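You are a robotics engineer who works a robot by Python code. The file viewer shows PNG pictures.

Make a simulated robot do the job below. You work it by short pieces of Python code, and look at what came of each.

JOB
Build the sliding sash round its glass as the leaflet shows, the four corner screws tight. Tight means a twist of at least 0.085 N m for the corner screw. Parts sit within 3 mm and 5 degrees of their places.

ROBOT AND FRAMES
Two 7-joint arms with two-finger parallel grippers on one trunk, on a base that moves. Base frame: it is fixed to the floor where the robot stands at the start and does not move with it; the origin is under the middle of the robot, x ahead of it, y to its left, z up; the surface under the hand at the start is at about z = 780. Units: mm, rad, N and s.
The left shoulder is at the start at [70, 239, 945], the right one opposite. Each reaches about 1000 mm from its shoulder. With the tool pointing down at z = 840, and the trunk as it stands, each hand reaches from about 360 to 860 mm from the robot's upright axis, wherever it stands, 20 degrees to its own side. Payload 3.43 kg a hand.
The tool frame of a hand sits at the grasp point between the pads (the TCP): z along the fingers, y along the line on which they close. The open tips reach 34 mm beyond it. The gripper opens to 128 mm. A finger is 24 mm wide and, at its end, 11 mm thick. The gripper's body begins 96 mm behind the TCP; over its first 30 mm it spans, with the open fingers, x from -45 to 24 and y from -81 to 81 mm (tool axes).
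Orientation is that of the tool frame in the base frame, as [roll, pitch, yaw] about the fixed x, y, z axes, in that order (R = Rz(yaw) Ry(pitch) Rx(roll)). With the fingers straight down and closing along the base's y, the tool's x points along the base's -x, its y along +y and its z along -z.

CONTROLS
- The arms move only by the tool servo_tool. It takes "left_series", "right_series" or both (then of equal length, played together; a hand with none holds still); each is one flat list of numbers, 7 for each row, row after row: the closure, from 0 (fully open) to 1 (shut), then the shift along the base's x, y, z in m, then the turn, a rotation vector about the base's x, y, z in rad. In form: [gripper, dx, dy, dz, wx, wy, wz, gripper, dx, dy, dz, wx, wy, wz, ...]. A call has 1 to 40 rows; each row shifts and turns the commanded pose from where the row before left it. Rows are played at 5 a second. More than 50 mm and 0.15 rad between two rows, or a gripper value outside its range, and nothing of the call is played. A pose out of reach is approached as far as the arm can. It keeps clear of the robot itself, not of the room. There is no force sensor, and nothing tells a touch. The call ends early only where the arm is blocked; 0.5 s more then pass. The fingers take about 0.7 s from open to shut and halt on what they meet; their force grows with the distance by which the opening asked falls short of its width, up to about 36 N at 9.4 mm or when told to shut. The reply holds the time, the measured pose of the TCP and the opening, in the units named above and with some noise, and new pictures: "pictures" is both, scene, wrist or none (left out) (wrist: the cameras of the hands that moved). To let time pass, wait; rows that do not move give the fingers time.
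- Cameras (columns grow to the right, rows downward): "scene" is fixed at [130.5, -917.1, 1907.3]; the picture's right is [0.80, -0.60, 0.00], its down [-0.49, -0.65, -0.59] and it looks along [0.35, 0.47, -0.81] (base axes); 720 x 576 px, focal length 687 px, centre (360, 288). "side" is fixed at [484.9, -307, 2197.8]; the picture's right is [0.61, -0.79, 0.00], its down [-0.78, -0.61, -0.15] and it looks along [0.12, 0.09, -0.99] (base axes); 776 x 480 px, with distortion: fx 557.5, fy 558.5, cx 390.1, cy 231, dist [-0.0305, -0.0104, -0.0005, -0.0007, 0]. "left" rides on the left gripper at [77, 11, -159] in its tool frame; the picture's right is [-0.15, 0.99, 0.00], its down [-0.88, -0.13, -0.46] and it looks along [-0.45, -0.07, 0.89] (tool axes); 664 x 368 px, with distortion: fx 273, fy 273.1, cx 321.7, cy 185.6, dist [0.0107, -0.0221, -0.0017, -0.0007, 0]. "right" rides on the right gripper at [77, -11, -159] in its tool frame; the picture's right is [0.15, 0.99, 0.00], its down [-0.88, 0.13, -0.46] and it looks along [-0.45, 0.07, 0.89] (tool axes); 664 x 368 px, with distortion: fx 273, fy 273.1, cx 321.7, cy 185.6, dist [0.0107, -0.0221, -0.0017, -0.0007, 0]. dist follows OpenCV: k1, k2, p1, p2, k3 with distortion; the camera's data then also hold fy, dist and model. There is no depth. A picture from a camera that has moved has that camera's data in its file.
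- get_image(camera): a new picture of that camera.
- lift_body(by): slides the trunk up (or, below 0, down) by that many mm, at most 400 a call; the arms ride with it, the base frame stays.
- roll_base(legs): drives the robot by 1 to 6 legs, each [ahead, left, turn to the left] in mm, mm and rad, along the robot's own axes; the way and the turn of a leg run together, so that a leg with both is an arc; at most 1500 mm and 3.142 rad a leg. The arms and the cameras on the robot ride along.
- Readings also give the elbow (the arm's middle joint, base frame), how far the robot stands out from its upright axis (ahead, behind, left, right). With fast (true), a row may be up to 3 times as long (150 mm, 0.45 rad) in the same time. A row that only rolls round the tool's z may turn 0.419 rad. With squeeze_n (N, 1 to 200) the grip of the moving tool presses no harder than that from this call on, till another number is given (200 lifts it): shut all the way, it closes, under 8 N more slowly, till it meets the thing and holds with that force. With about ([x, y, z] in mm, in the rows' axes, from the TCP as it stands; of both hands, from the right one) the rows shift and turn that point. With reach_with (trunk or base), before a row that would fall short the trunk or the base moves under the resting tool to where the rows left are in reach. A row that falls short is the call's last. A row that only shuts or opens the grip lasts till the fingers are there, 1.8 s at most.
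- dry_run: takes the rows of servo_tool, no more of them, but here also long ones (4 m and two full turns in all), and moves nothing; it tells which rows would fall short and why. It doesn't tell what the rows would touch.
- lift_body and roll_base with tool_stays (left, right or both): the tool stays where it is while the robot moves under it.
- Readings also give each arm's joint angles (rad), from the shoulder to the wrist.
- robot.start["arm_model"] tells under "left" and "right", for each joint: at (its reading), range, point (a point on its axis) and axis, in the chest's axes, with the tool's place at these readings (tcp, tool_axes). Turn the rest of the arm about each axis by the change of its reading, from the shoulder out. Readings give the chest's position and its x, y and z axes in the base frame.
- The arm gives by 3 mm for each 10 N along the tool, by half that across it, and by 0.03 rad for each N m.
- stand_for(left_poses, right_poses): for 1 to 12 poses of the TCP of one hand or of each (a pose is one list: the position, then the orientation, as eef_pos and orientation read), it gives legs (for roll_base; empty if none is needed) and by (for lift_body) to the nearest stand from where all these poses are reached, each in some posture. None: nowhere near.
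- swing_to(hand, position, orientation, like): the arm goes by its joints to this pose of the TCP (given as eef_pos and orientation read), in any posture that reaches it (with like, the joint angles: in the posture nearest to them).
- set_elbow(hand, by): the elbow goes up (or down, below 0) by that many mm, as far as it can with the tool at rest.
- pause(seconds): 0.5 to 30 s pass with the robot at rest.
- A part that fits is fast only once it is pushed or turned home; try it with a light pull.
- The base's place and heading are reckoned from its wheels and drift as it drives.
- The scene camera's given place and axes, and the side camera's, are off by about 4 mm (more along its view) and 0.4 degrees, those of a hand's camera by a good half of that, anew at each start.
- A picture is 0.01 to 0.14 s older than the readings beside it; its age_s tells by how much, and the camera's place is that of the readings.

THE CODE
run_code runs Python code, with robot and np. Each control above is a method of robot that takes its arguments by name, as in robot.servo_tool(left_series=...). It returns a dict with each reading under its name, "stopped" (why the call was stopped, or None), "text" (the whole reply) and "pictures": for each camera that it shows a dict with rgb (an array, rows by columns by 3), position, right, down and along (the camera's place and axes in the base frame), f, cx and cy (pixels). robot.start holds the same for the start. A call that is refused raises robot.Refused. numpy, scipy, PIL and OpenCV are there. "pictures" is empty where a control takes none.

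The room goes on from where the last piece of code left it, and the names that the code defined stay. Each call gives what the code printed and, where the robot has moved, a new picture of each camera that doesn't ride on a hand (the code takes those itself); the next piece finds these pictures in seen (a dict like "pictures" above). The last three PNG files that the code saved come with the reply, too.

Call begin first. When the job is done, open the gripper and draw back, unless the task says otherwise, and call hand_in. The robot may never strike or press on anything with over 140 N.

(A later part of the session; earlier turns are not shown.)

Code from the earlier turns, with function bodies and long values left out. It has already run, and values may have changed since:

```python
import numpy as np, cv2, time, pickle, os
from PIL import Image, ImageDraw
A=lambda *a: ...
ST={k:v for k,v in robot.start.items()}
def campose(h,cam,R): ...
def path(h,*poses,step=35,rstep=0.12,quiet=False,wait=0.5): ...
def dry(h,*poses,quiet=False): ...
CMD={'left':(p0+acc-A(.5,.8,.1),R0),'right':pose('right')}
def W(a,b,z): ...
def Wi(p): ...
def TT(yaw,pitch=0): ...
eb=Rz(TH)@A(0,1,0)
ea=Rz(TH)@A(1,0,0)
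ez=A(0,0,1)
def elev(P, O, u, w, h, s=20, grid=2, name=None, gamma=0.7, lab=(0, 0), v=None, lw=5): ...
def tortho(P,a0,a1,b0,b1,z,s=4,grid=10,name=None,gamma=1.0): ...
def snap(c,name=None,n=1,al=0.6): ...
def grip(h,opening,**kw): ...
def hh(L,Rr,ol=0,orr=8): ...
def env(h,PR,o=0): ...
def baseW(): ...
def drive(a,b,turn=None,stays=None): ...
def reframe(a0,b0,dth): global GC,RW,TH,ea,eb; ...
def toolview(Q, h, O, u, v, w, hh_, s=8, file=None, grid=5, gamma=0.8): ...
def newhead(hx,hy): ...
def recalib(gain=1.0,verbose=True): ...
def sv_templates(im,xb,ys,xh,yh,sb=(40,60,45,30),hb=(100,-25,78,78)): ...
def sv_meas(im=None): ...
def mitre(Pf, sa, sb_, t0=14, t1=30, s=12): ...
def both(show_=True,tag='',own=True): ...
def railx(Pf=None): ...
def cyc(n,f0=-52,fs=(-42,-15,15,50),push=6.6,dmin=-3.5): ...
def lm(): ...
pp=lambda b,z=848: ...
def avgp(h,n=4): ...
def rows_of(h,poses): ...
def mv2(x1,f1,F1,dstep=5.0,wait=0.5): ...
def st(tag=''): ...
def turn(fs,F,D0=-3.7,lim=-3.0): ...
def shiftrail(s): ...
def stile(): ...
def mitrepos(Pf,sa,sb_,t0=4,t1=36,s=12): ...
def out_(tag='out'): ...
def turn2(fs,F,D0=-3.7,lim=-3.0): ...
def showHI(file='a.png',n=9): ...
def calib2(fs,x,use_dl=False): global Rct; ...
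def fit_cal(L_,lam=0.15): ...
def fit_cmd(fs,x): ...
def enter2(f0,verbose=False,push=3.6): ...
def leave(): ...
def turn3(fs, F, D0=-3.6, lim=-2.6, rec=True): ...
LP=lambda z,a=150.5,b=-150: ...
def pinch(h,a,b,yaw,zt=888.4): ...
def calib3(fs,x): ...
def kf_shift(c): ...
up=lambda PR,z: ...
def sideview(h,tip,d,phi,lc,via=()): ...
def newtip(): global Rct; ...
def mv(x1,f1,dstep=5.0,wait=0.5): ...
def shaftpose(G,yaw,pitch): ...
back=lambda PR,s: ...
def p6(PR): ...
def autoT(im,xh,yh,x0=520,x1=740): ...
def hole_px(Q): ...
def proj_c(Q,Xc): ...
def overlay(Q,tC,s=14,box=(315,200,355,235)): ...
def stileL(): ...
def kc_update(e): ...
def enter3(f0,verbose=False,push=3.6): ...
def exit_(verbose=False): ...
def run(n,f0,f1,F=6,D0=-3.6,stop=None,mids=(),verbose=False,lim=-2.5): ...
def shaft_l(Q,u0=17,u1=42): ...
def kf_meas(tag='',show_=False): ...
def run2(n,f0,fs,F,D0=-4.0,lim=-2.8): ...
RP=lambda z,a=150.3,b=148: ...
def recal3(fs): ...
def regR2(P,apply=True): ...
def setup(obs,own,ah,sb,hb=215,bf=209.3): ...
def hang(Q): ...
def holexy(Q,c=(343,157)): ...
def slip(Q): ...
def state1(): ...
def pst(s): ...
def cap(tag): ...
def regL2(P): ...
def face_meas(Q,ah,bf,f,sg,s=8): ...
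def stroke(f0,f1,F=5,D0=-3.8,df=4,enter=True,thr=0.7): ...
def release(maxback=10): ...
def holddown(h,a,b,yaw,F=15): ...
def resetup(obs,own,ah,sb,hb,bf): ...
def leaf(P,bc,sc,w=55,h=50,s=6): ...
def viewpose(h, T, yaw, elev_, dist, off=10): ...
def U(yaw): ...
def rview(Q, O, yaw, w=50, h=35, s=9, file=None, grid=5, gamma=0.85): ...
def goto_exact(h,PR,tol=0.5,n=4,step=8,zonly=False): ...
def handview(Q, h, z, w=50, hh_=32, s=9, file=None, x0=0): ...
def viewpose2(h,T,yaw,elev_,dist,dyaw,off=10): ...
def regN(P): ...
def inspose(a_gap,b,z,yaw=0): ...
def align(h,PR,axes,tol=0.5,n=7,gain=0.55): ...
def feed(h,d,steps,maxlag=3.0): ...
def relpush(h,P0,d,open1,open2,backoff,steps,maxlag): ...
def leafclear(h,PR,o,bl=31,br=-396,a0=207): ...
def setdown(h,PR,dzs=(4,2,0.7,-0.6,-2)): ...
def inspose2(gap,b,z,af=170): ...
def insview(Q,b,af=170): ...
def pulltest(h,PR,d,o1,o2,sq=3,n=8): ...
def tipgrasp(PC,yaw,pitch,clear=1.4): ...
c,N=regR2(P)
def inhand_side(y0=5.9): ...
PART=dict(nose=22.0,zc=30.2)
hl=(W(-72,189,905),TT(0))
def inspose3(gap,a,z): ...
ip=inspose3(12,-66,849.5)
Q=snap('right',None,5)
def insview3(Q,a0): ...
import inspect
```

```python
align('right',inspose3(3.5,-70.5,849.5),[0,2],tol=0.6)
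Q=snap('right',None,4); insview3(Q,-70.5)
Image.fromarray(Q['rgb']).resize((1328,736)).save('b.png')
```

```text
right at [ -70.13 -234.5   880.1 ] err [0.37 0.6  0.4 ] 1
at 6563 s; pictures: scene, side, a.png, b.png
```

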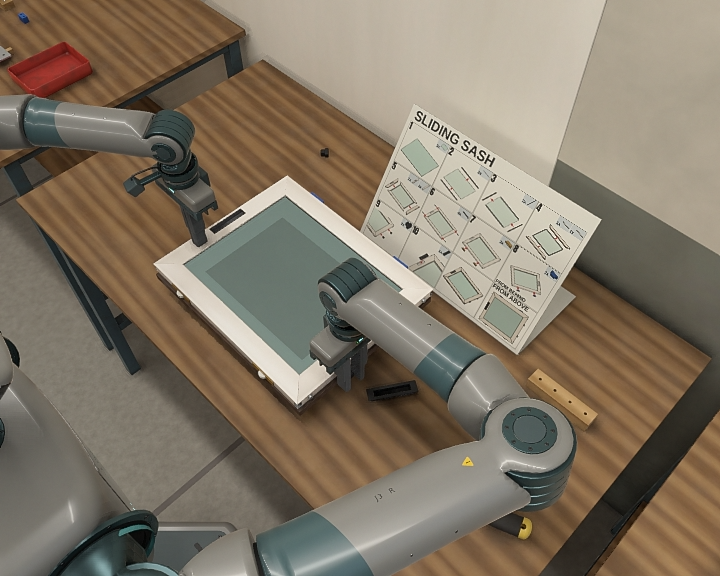

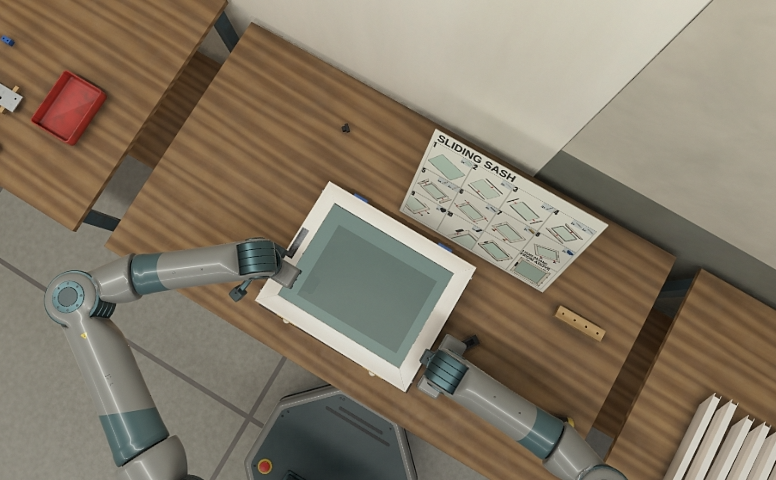

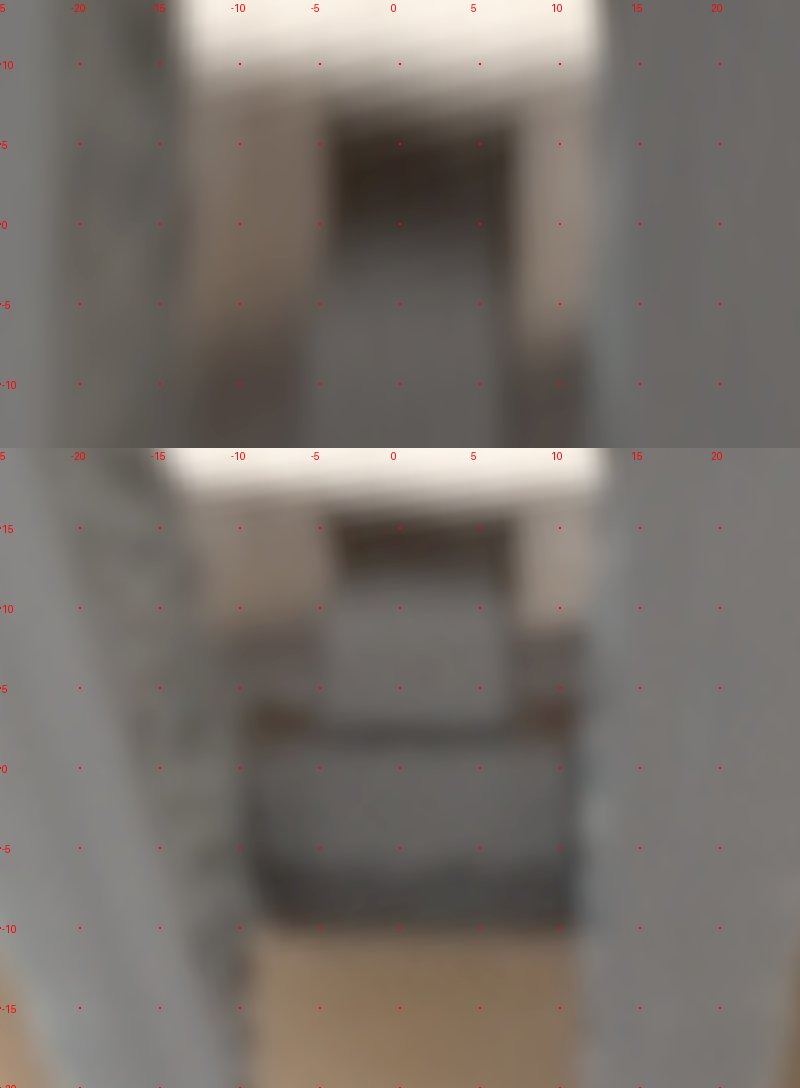

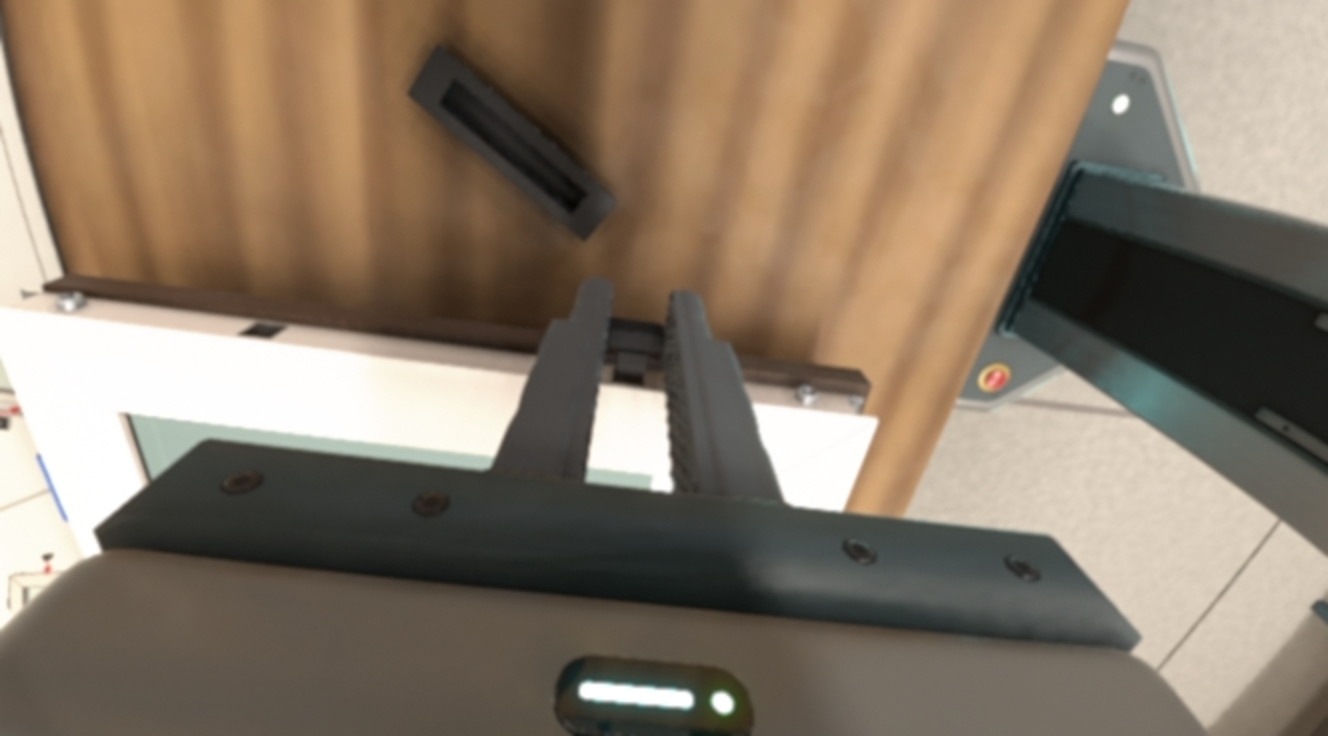

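```python
ok=feed('right',eb,[4,2.5,2.5,2],maxlag=2.2); print(ok)
Q=snap('right',None,3); insview3(Q,-70.5)
```

```text
feed 4 [ -70.01 -231.2   880.1 ] lag 0.8 20.9
feed 2.5 [ -69.48 -229.84  878.9 ] lag 1.9 20.9
feed 2.5 [ -70.05 -227.38  879.4 ] lag 1.9 20.9
feed 2 [ -69.52 -225.02  879.9 ] lag 1.6 20.9
True
at 6572 s; pictures: scene, side, a.png
```

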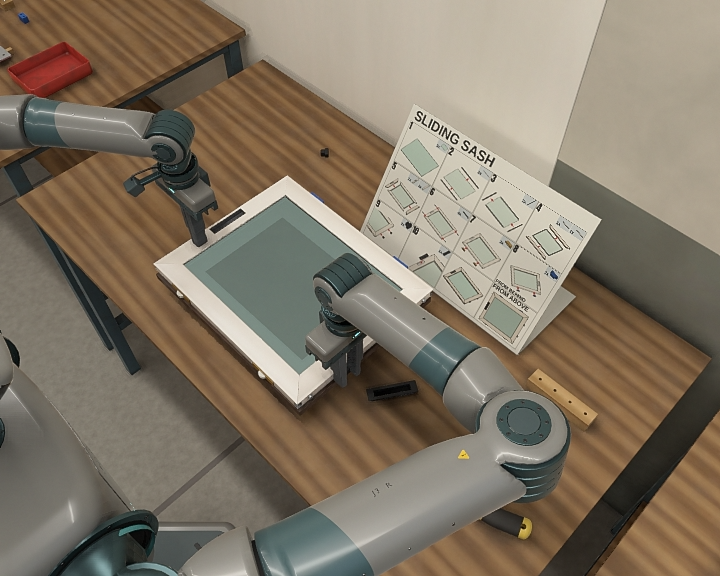

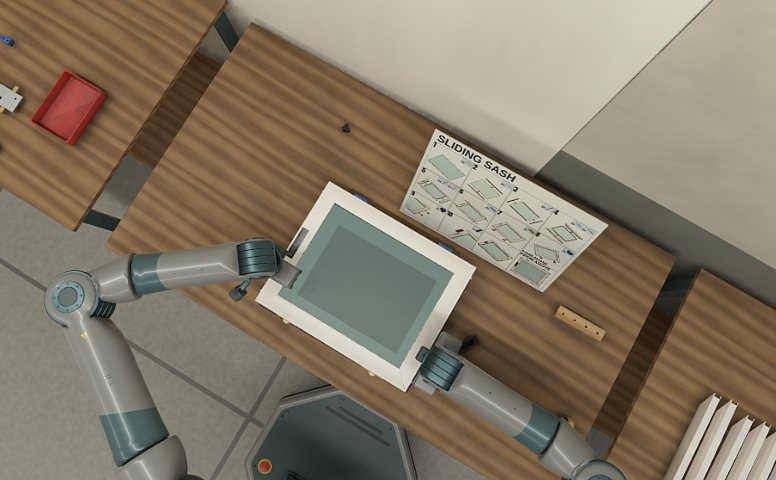

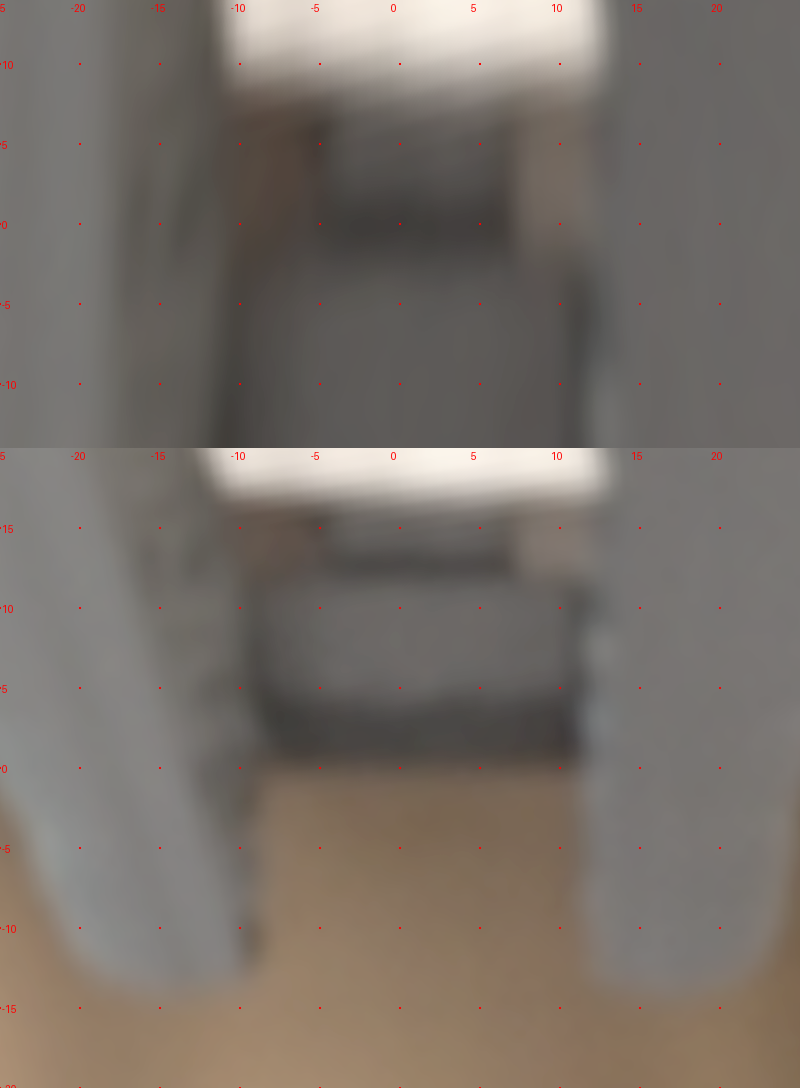

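```python
ok=feed('right',eb,[2,1.5,1.2],maxlag=2.8); print(ok)
Q=snap('right',None,3); insview3(Q,-70.5)
```

```text
feed 2 [ -69.1  -222.75  880.7 ] lag 1.3 20.9
feed 1.5 [ -70.75 -222.09  880.2 ] lag 2.1 20.9
feed 1.2 [ -70.74 -221.99  880.2 ] lag 3.2 20.9
False
at 6579 s; pictures: scene, side, a.png
```

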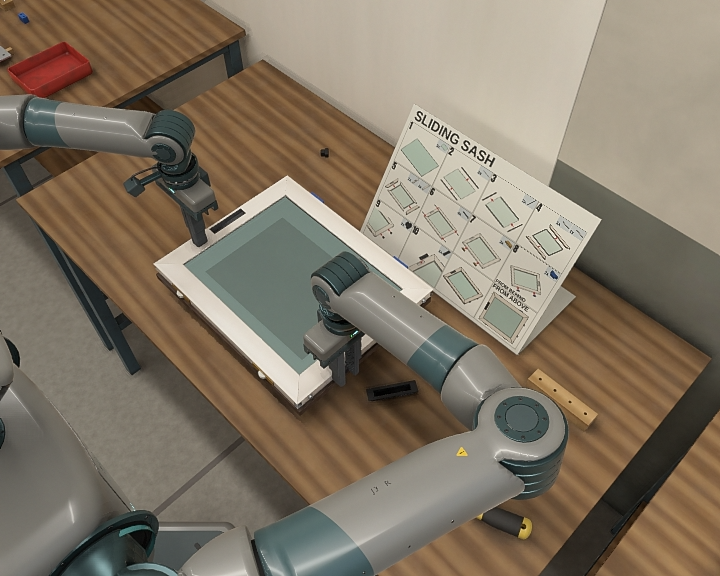

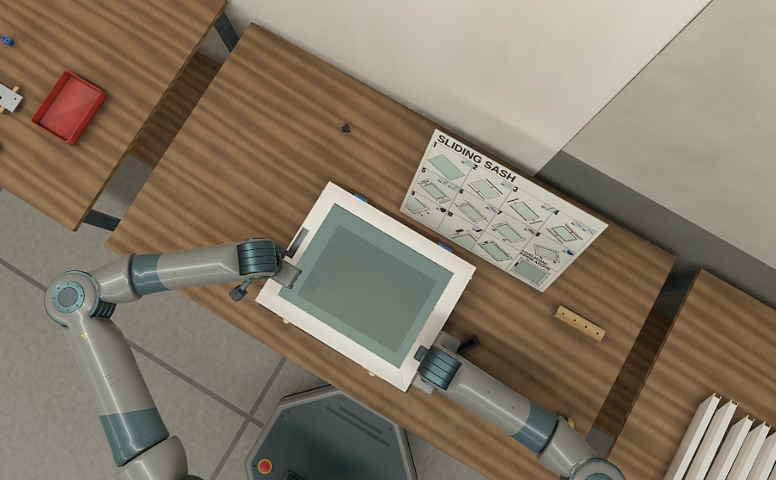

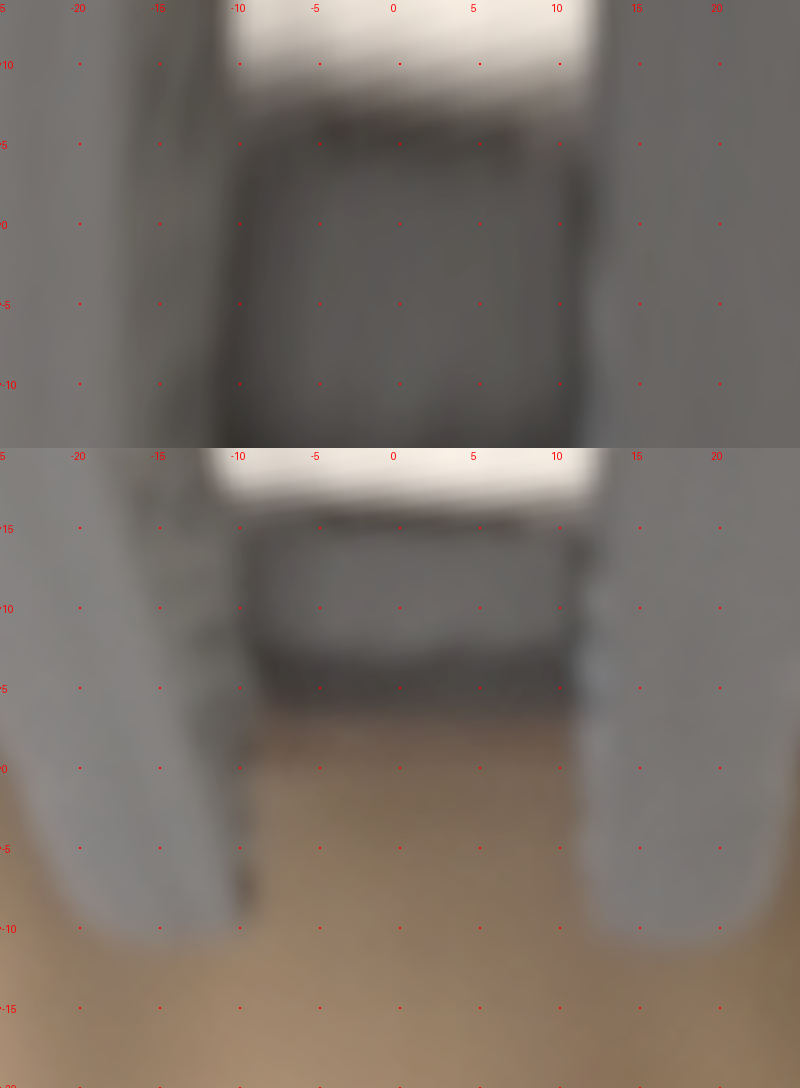

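```python
path('right',(CMD['right'][0]-eb*2.2,CMD['right'][1]),quiet=True,step=2)
grip('right',27); grip('right',34)
path('right',(W(-70,-243,880),TT(90)),quiet=True,step=8)
grip('right',5)
align('right',(W(-70,-235,879.5),TT(90)),[0,2],tol=0.8,n=3)
Q=snap('right',None,3); insview3(Q,-70.5)
```

```text
right opening 26.8
right opening 33.4
right opening 5.6
right at [ -69.63 -235.55  879.9 ] err [ 0.37 -0.55  0.4 ] 2
at 6593 s; pictures: scene, side, a.png
```

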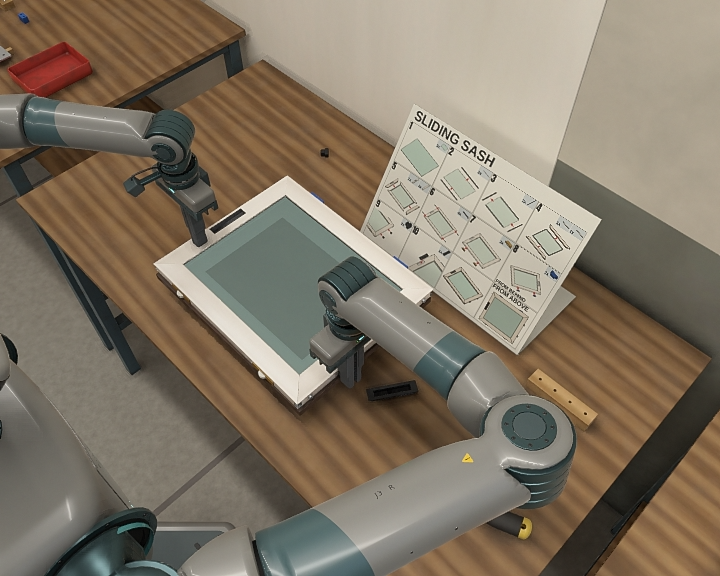

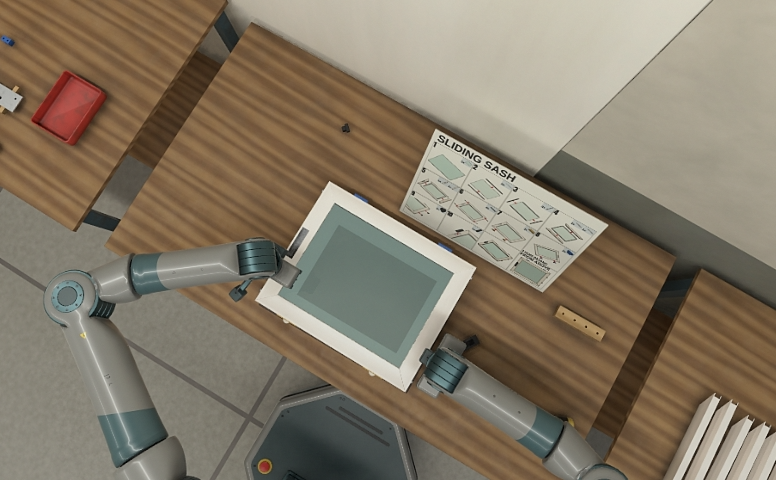

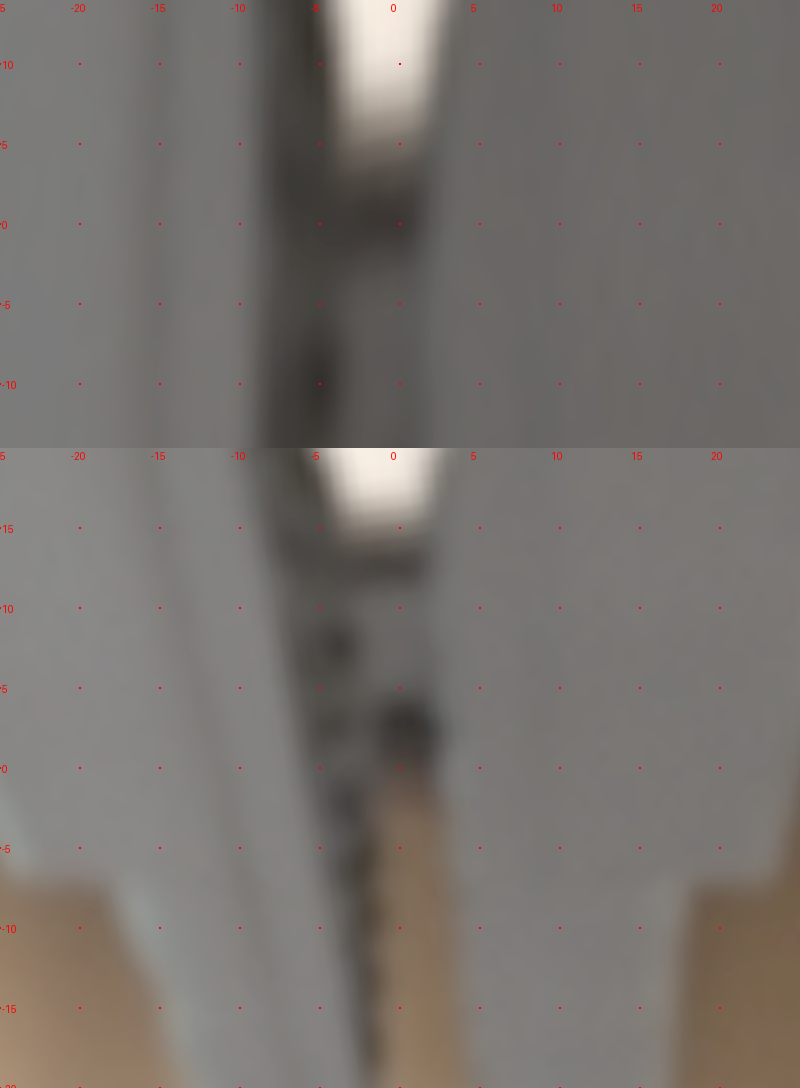

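```python
ok=feed('right',eb,[3,2,1.5,1.5,1.2,1.2],maxlag=4.5); print(ok)
Q=snap('right',None,3); insview3(Q,-70.5); print(avgp('left',1))
```

```text
feed 3 [ -69.32 -232.37  879.5 ] lag 2.5 5.6
feed 2 [ -69.6  -231.09  879.6 ] lag 3.2 5.6
feed 1.5 [ -69.59 -230.94  879.7 ] lag 4.6 5.6
False
[-73.01 188.52 892.2 ]
at 6600 s; pictures: scene, side, a.png
```

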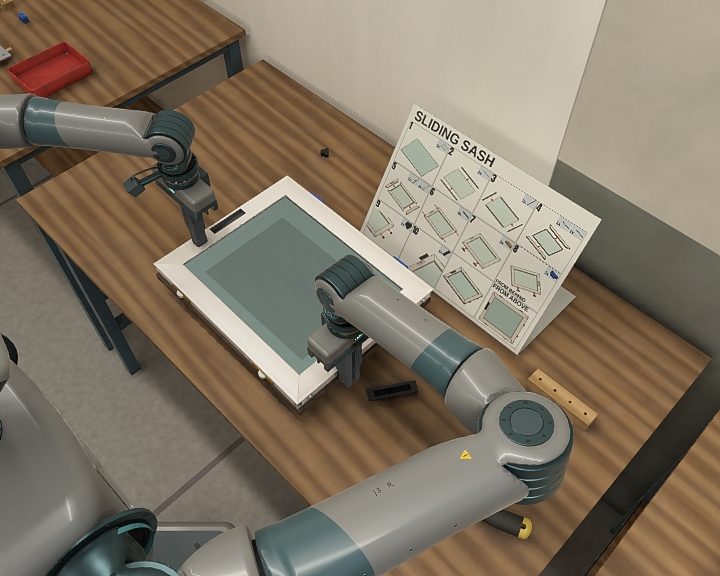

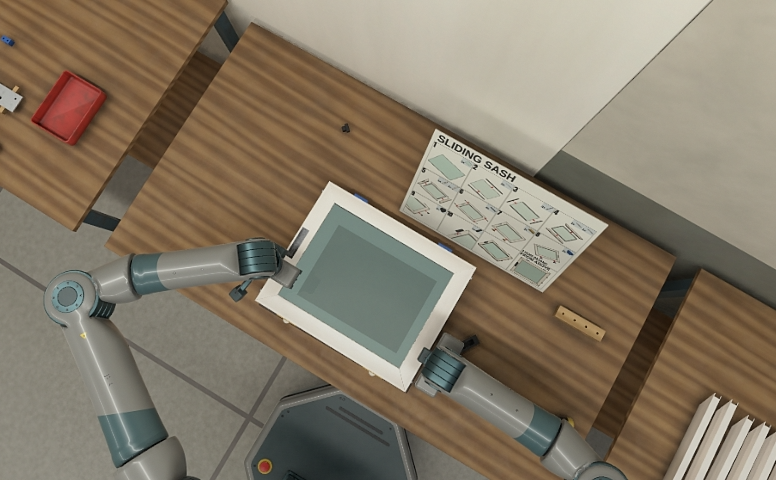

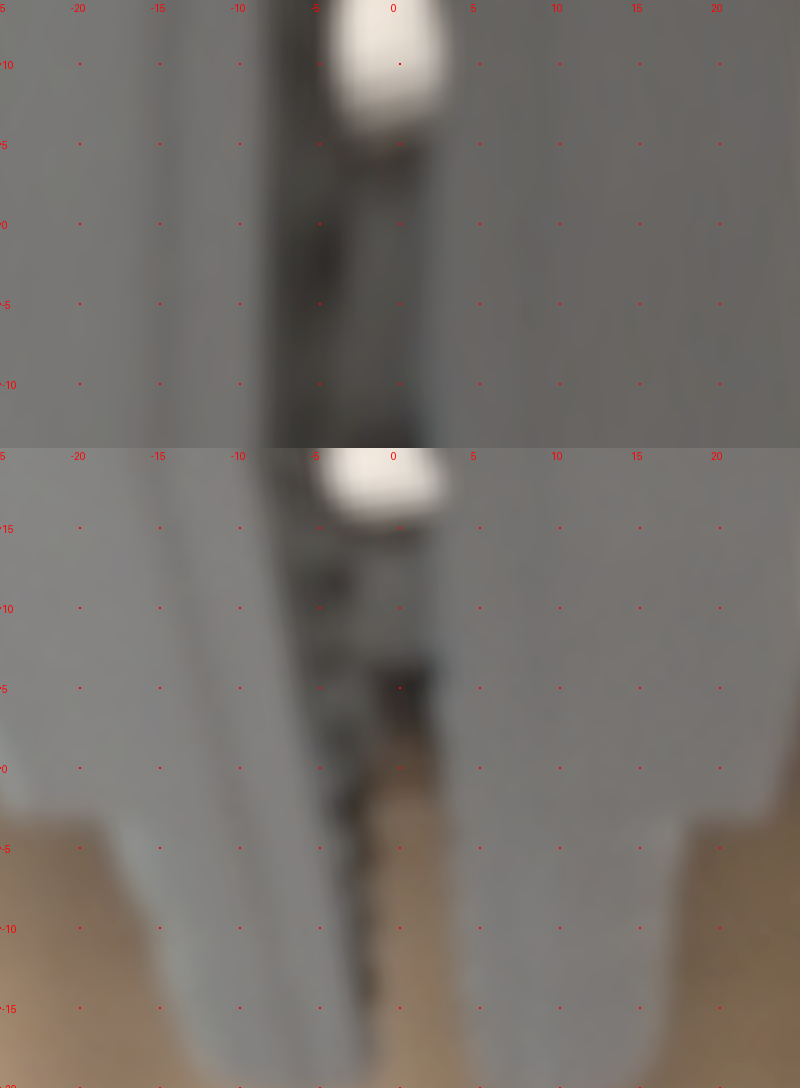

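```python
feed('right',eb,[1.2],maxlag=6)
path('right',(W(-70,-238,879.5),TT(90)),quiet=True,step=4)
grip('right',34)
pulltest('right',(W(-70,-224.5,879),TT(90)),eb,25,34)
Q=snap('right',None,3); insview3(Q,-70.5)
```

```text
feed 1.2 [ -69.56 -230.64  879.7 ] lag 5.5 5.6
right opening 33.4
right at [ -69.01 -224.97  879.5 ] err [ 0.99 -0.47  0.5 ] 0
right opening 24.7
right opening 21.8
[ -68.94 -225.27  878.6 ]
[ -69.  -225.7  878.7] lag -0.3 21.8
[ -69.1 -227.5  879.5] lag -0.5 21.7
[ -69.8 -230.7  880.3] lag 0.7 21.6
[ -68.5 -233.5  879.4] lag 1.5 0.0
right opening 34.1
at 6618 s; pictures: scene, side, a.png
```

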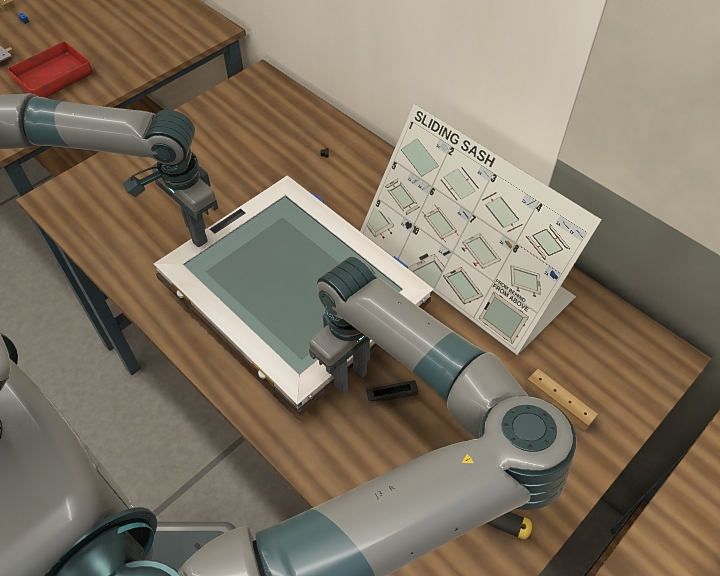

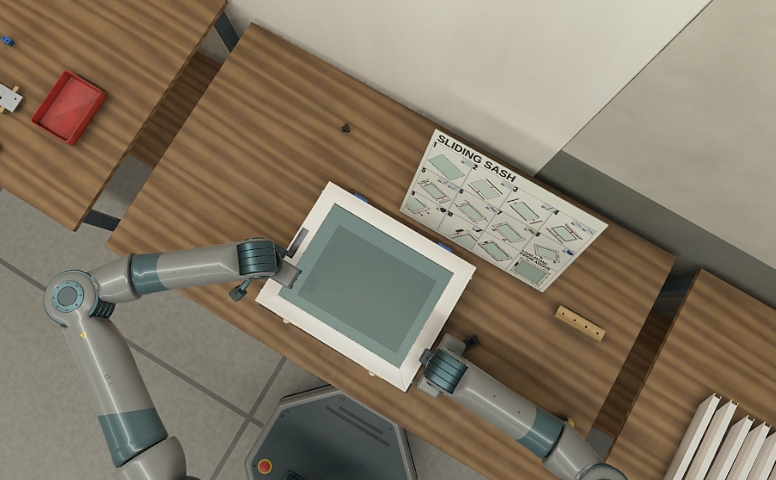

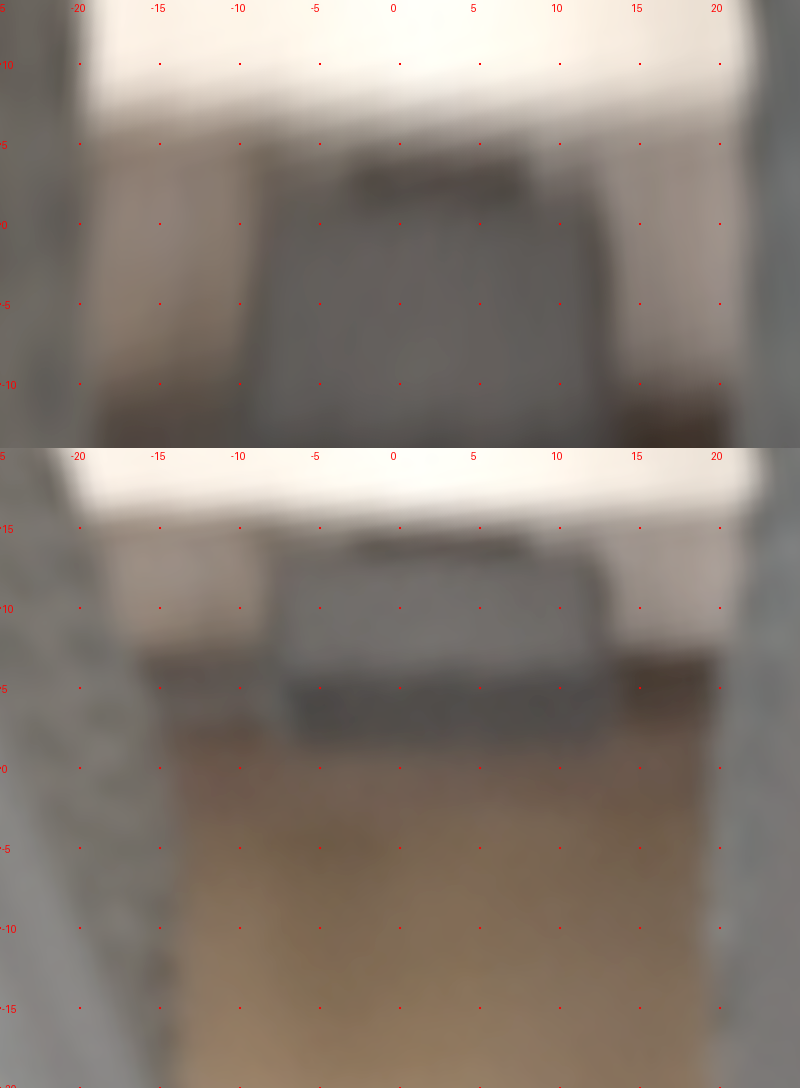

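```python
path('right',(W(-70,-250,880),TT(90)),quiet=True,step=8)
path('right',(W(-70,-260,1000),TT(90)),(W(-60,-430,1040),TT(45)),quiet=True)
path('left',up(CMD['left'],16),step=6,quiet=True); path('left',(W(-72,189,1000),TT(0)),quiet=True)
lp=campose('left',W(-70,-211,1075),TT(-90,-12))
print(Wi(lp[0]),dry('left',(W(-60,0,1020),TT(-45)),lp), hh(lp,CMD['right'],0,34))
```

```text
5 rows: every row is in reach
[ -81.    -253.259  903.465] True 0.0
at 6626 s; pictures: scene, side
```

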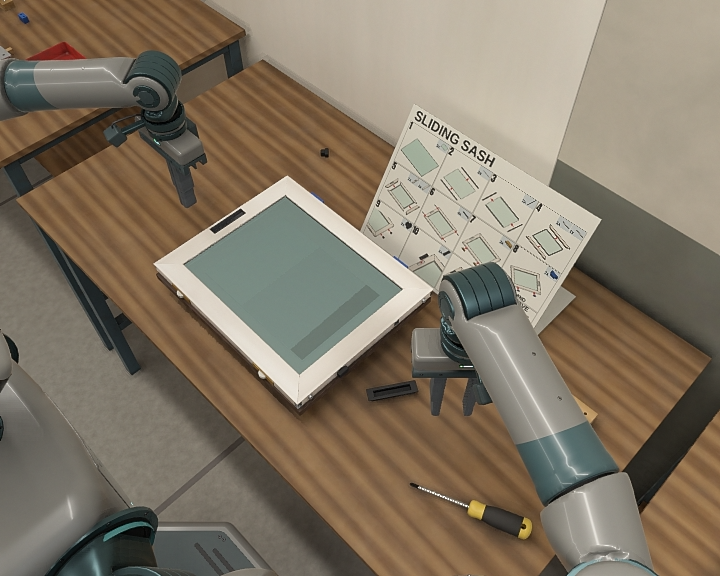

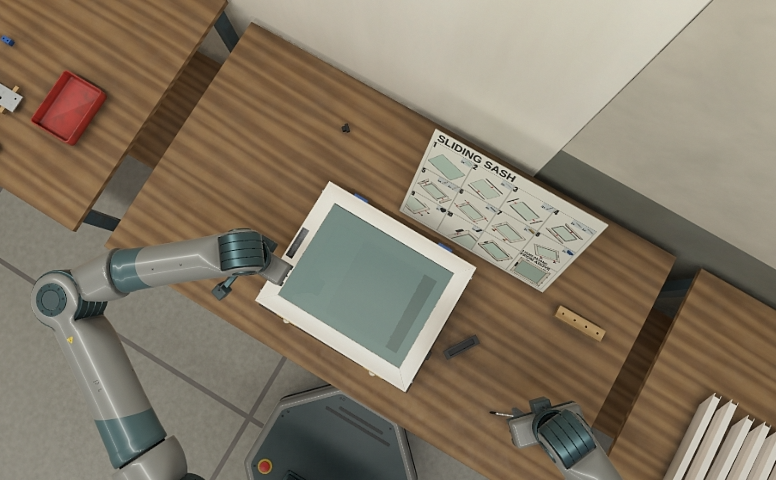

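```python
path('right',(W(-100,-540,1060),TT(0)),quiet=True)
lp=campose('left',W(-70,-211,1095),TT(-90,-8))
print(Wi(lp[0]),dry('left',(W(-60,0,1020),TT(-45)),lp), hh(lp,CMD['right'],0,34))
path('left',(W(-60,0,1020),TT(-45)),lp,quiet=True)
P=snap('left',None,5)
rview(P,W(-70,-209.6,856),90,30,20,16,'a.png',gamma=0.7)
Image.fromarray(P['rgb']).resize((1328,736)).save('b.png')
```

```text
5 rows: every row is in reach
[ -81.    -265.122  926.831] True 105.3
at 6634 s; pictures: scene, side, a.png, b.png
```

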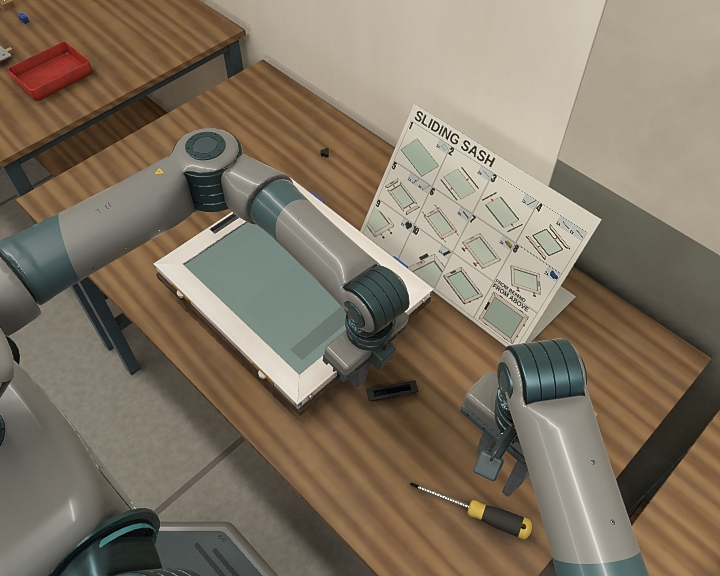

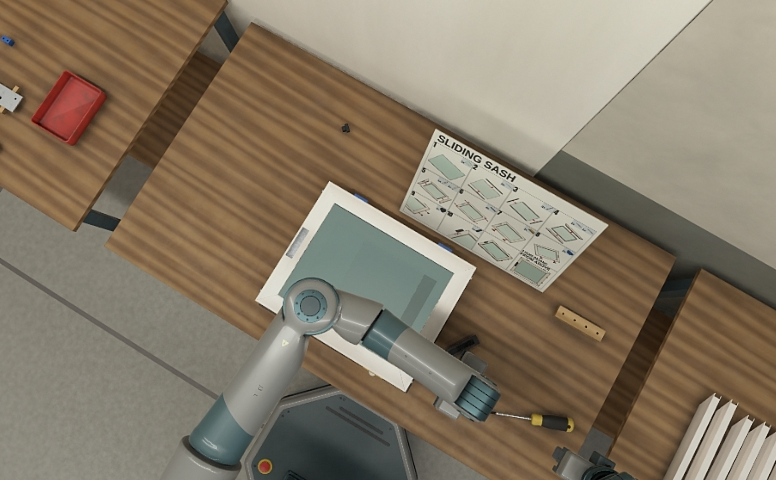

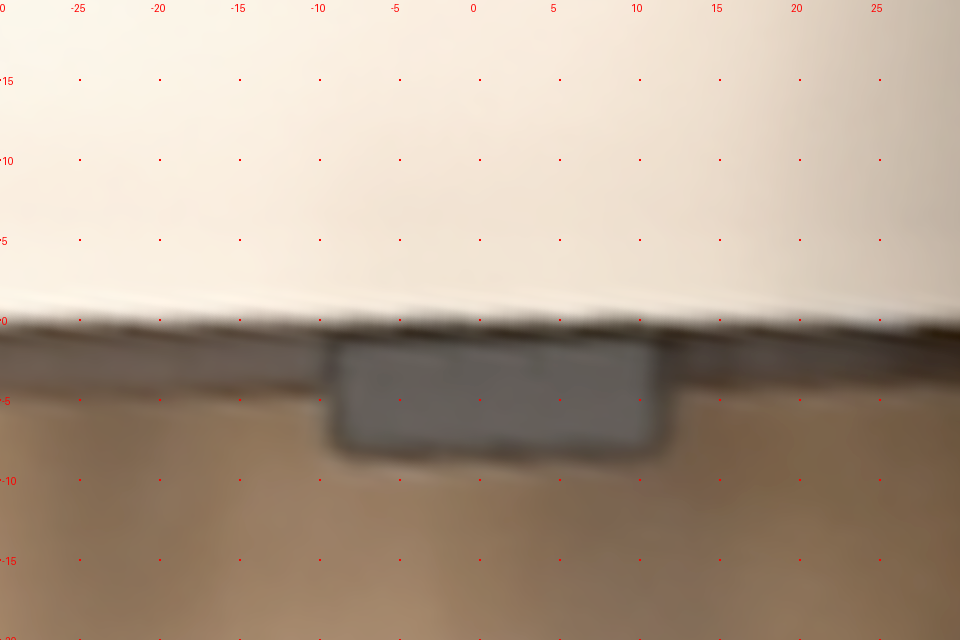

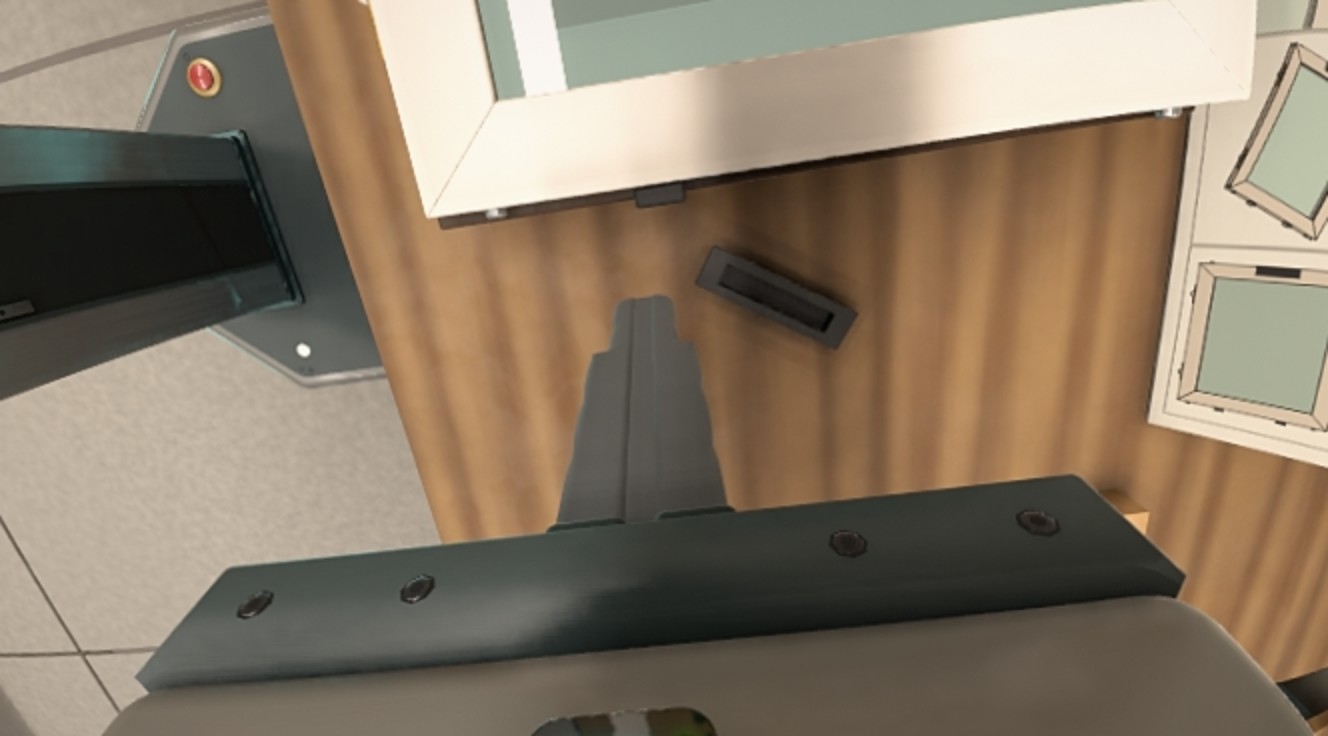

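```python
tortho(P,-70,50,-325,-225,795,s=8,grid=10,name='a.png',gamma=0.7)
PULLPIC=P
S=snap('side',None,3)
tortho(S,270,380,210,320,790,s=6,grid=10,name='b.png',gamma=0.8)
print(baseW(),ST['chest position'])
```

```text
[-592.4 -183.1    0.5] [-88.5, -477.5, 1173.4]
at 6634 s; pictures: a.png, b.png
```

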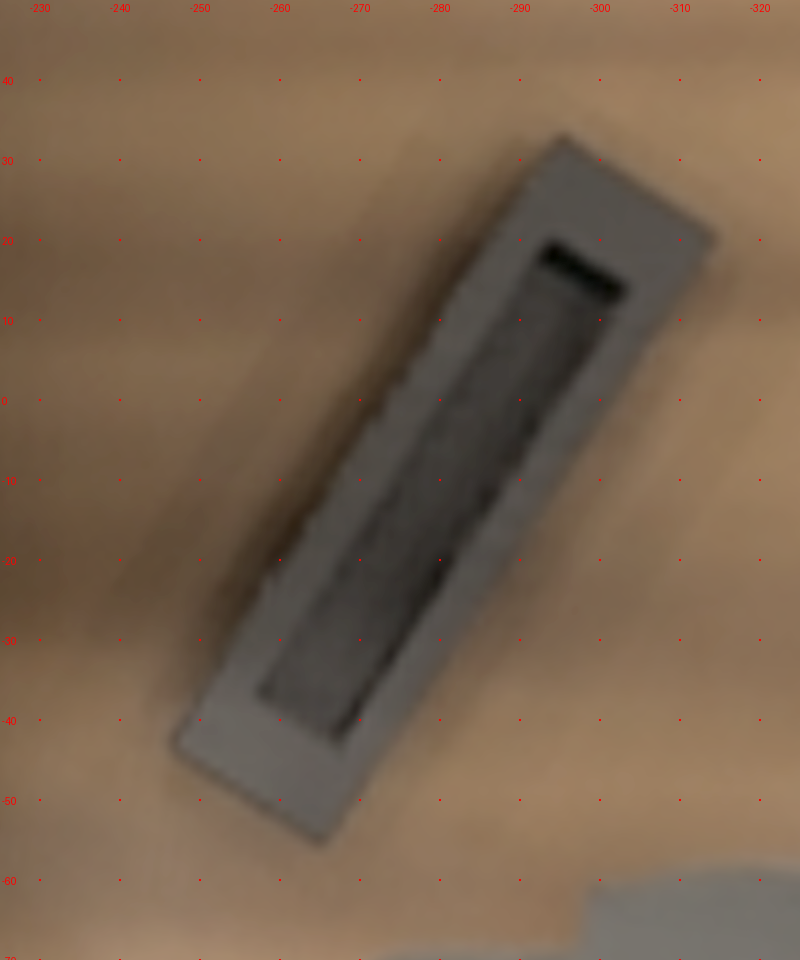

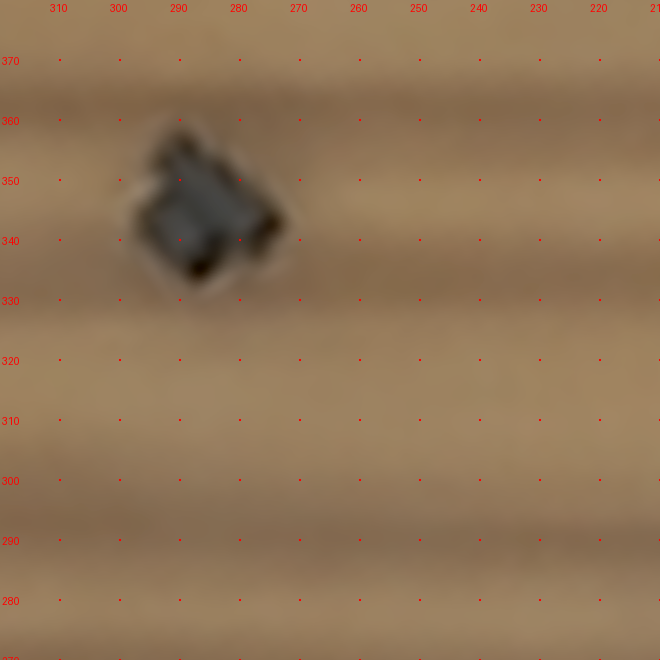

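```python
path('left',(W(-70,-200,1040),TT(-90)),(W(-120,-20,1080),TT(-45)),(W(-150,70,1080),TT(0)),quiet=True)
path('right',(W(-130,-420,1080),TT(20)),quiet=True)
grip('right',38)
drive(-590,230)
drive(-534,230,30)
print(ST['chest position'], {k:v for k,v in ST.items() if 'stands' in k or 'out' in k})
```

```text
right opening 38.2
drive None [-591.3  223.     0.9] L [-149.  479. 1081.] R [-126.  -14. 1080.]
drive None [-534.5  229.1   28.9] L [-264.  664. 1083.] R [ -14.  239. 1080.]
[-71.6, -56.7, 1172.3] {'stands out': [511.0, 299.0, 638.0, 628.0], 'right hand out of reach, approached as far as the arm can': 'row 9 (row 9: joint 4 at its end (1 is at the shoulder); short by 25.0 mm and 0.0 rad)', "right joints allow a turn about the tool's z of": [2.094, -4.014], "left joints allow a turn about the tool's z of": [4.363, -1.745], 'left hand out of reach, approached as far as the arm can': 'row 4 (row 4: the arm is stretched; short by 21.0 mm and 0.087 rad)'}
at 6648 s; pictures: scene, side
```

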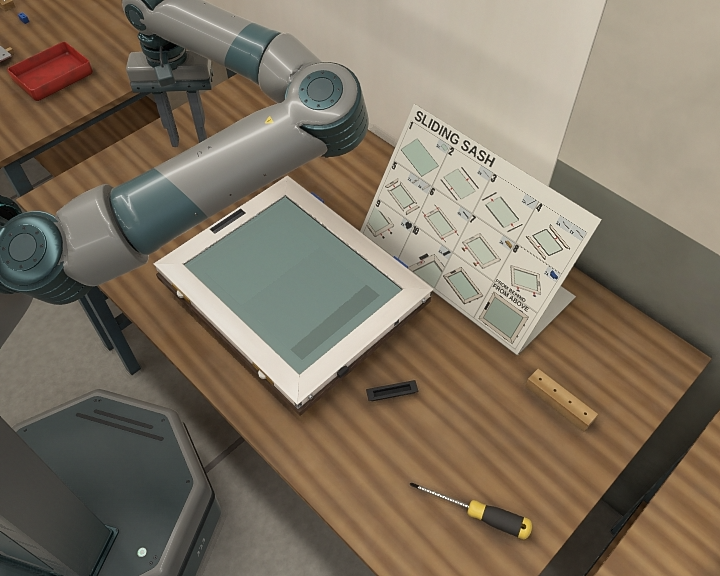

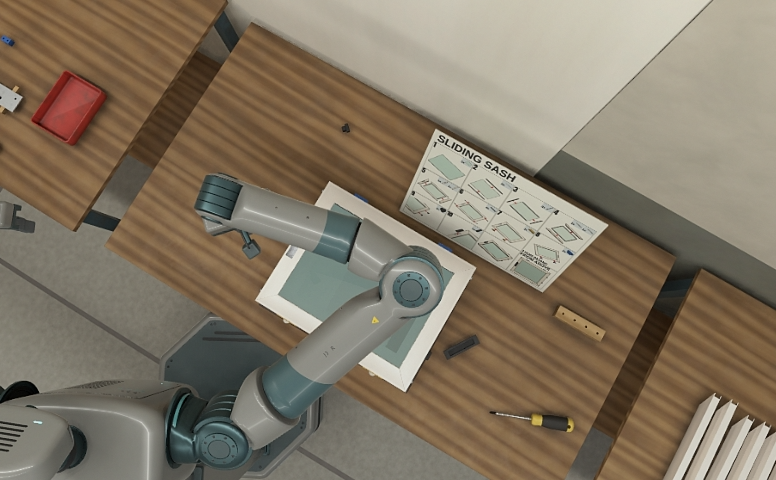

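```python
BA=W(323,260,0); yawA=131
gp=(BA-7*U(yawA)+ez*815.6,TT(yawA))
mid=(W(150,250,1020),TT(90))
print(dry('right',mid,up(gp,110),gp), ST.get('right_elbow'), [k for k in ST if 'elbow' in k])
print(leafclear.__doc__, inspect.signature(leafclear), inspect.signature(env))
```

```text
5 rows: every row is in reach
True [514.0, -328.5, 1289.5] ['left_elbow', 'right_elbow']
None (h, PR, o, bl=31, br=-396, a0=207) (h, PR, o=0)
at 6648 s; pictures: scene, side
```

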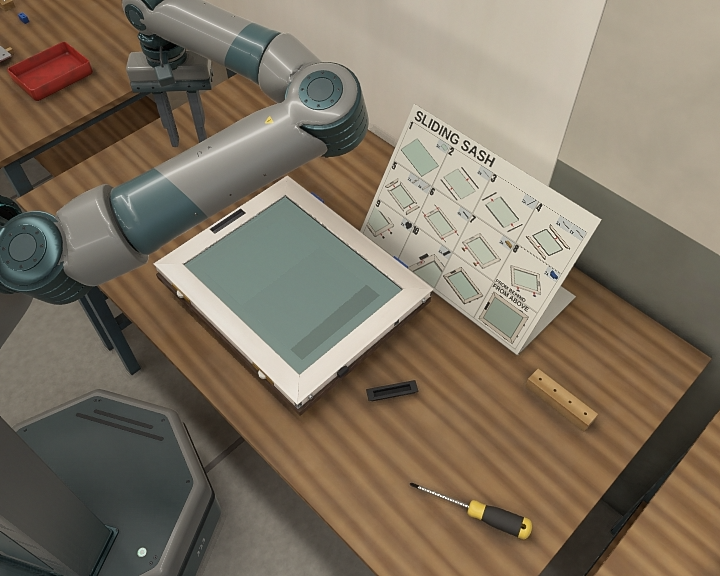

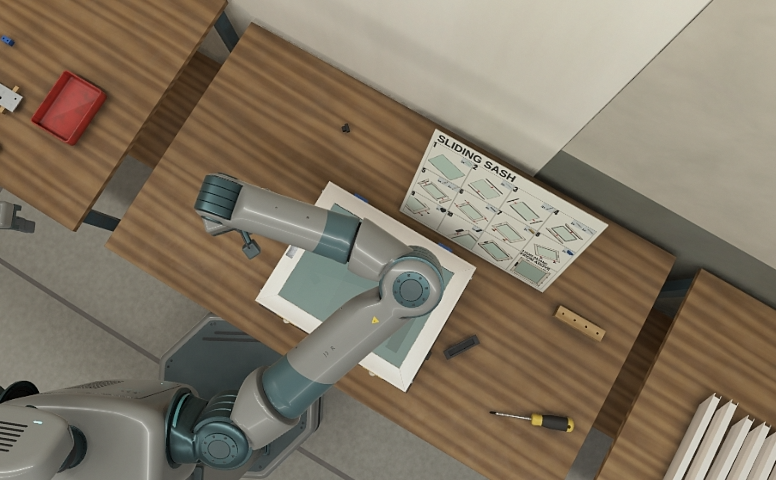

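```python
path('right',mid,quiet=True); print(Wi(A(*ST['right_elbow'])))
path('right',up(gp,110),quiet=True); print(Wi(A(*ST['right_elbow'])))
Q=snap('right',None,4)
rview(Q,BA+ez*790,yawA,40,40,10,'a.png',gamma=0.7)
Image.fromarray(Q['rgb']).resize((1328,736)).save('b.png')
```

```text
[  46.39   -73.928 1233.7  ]
[  72.105   27.274 1184.   ]
at 6654 s; pictures: scene, side, a.png, b.png
```

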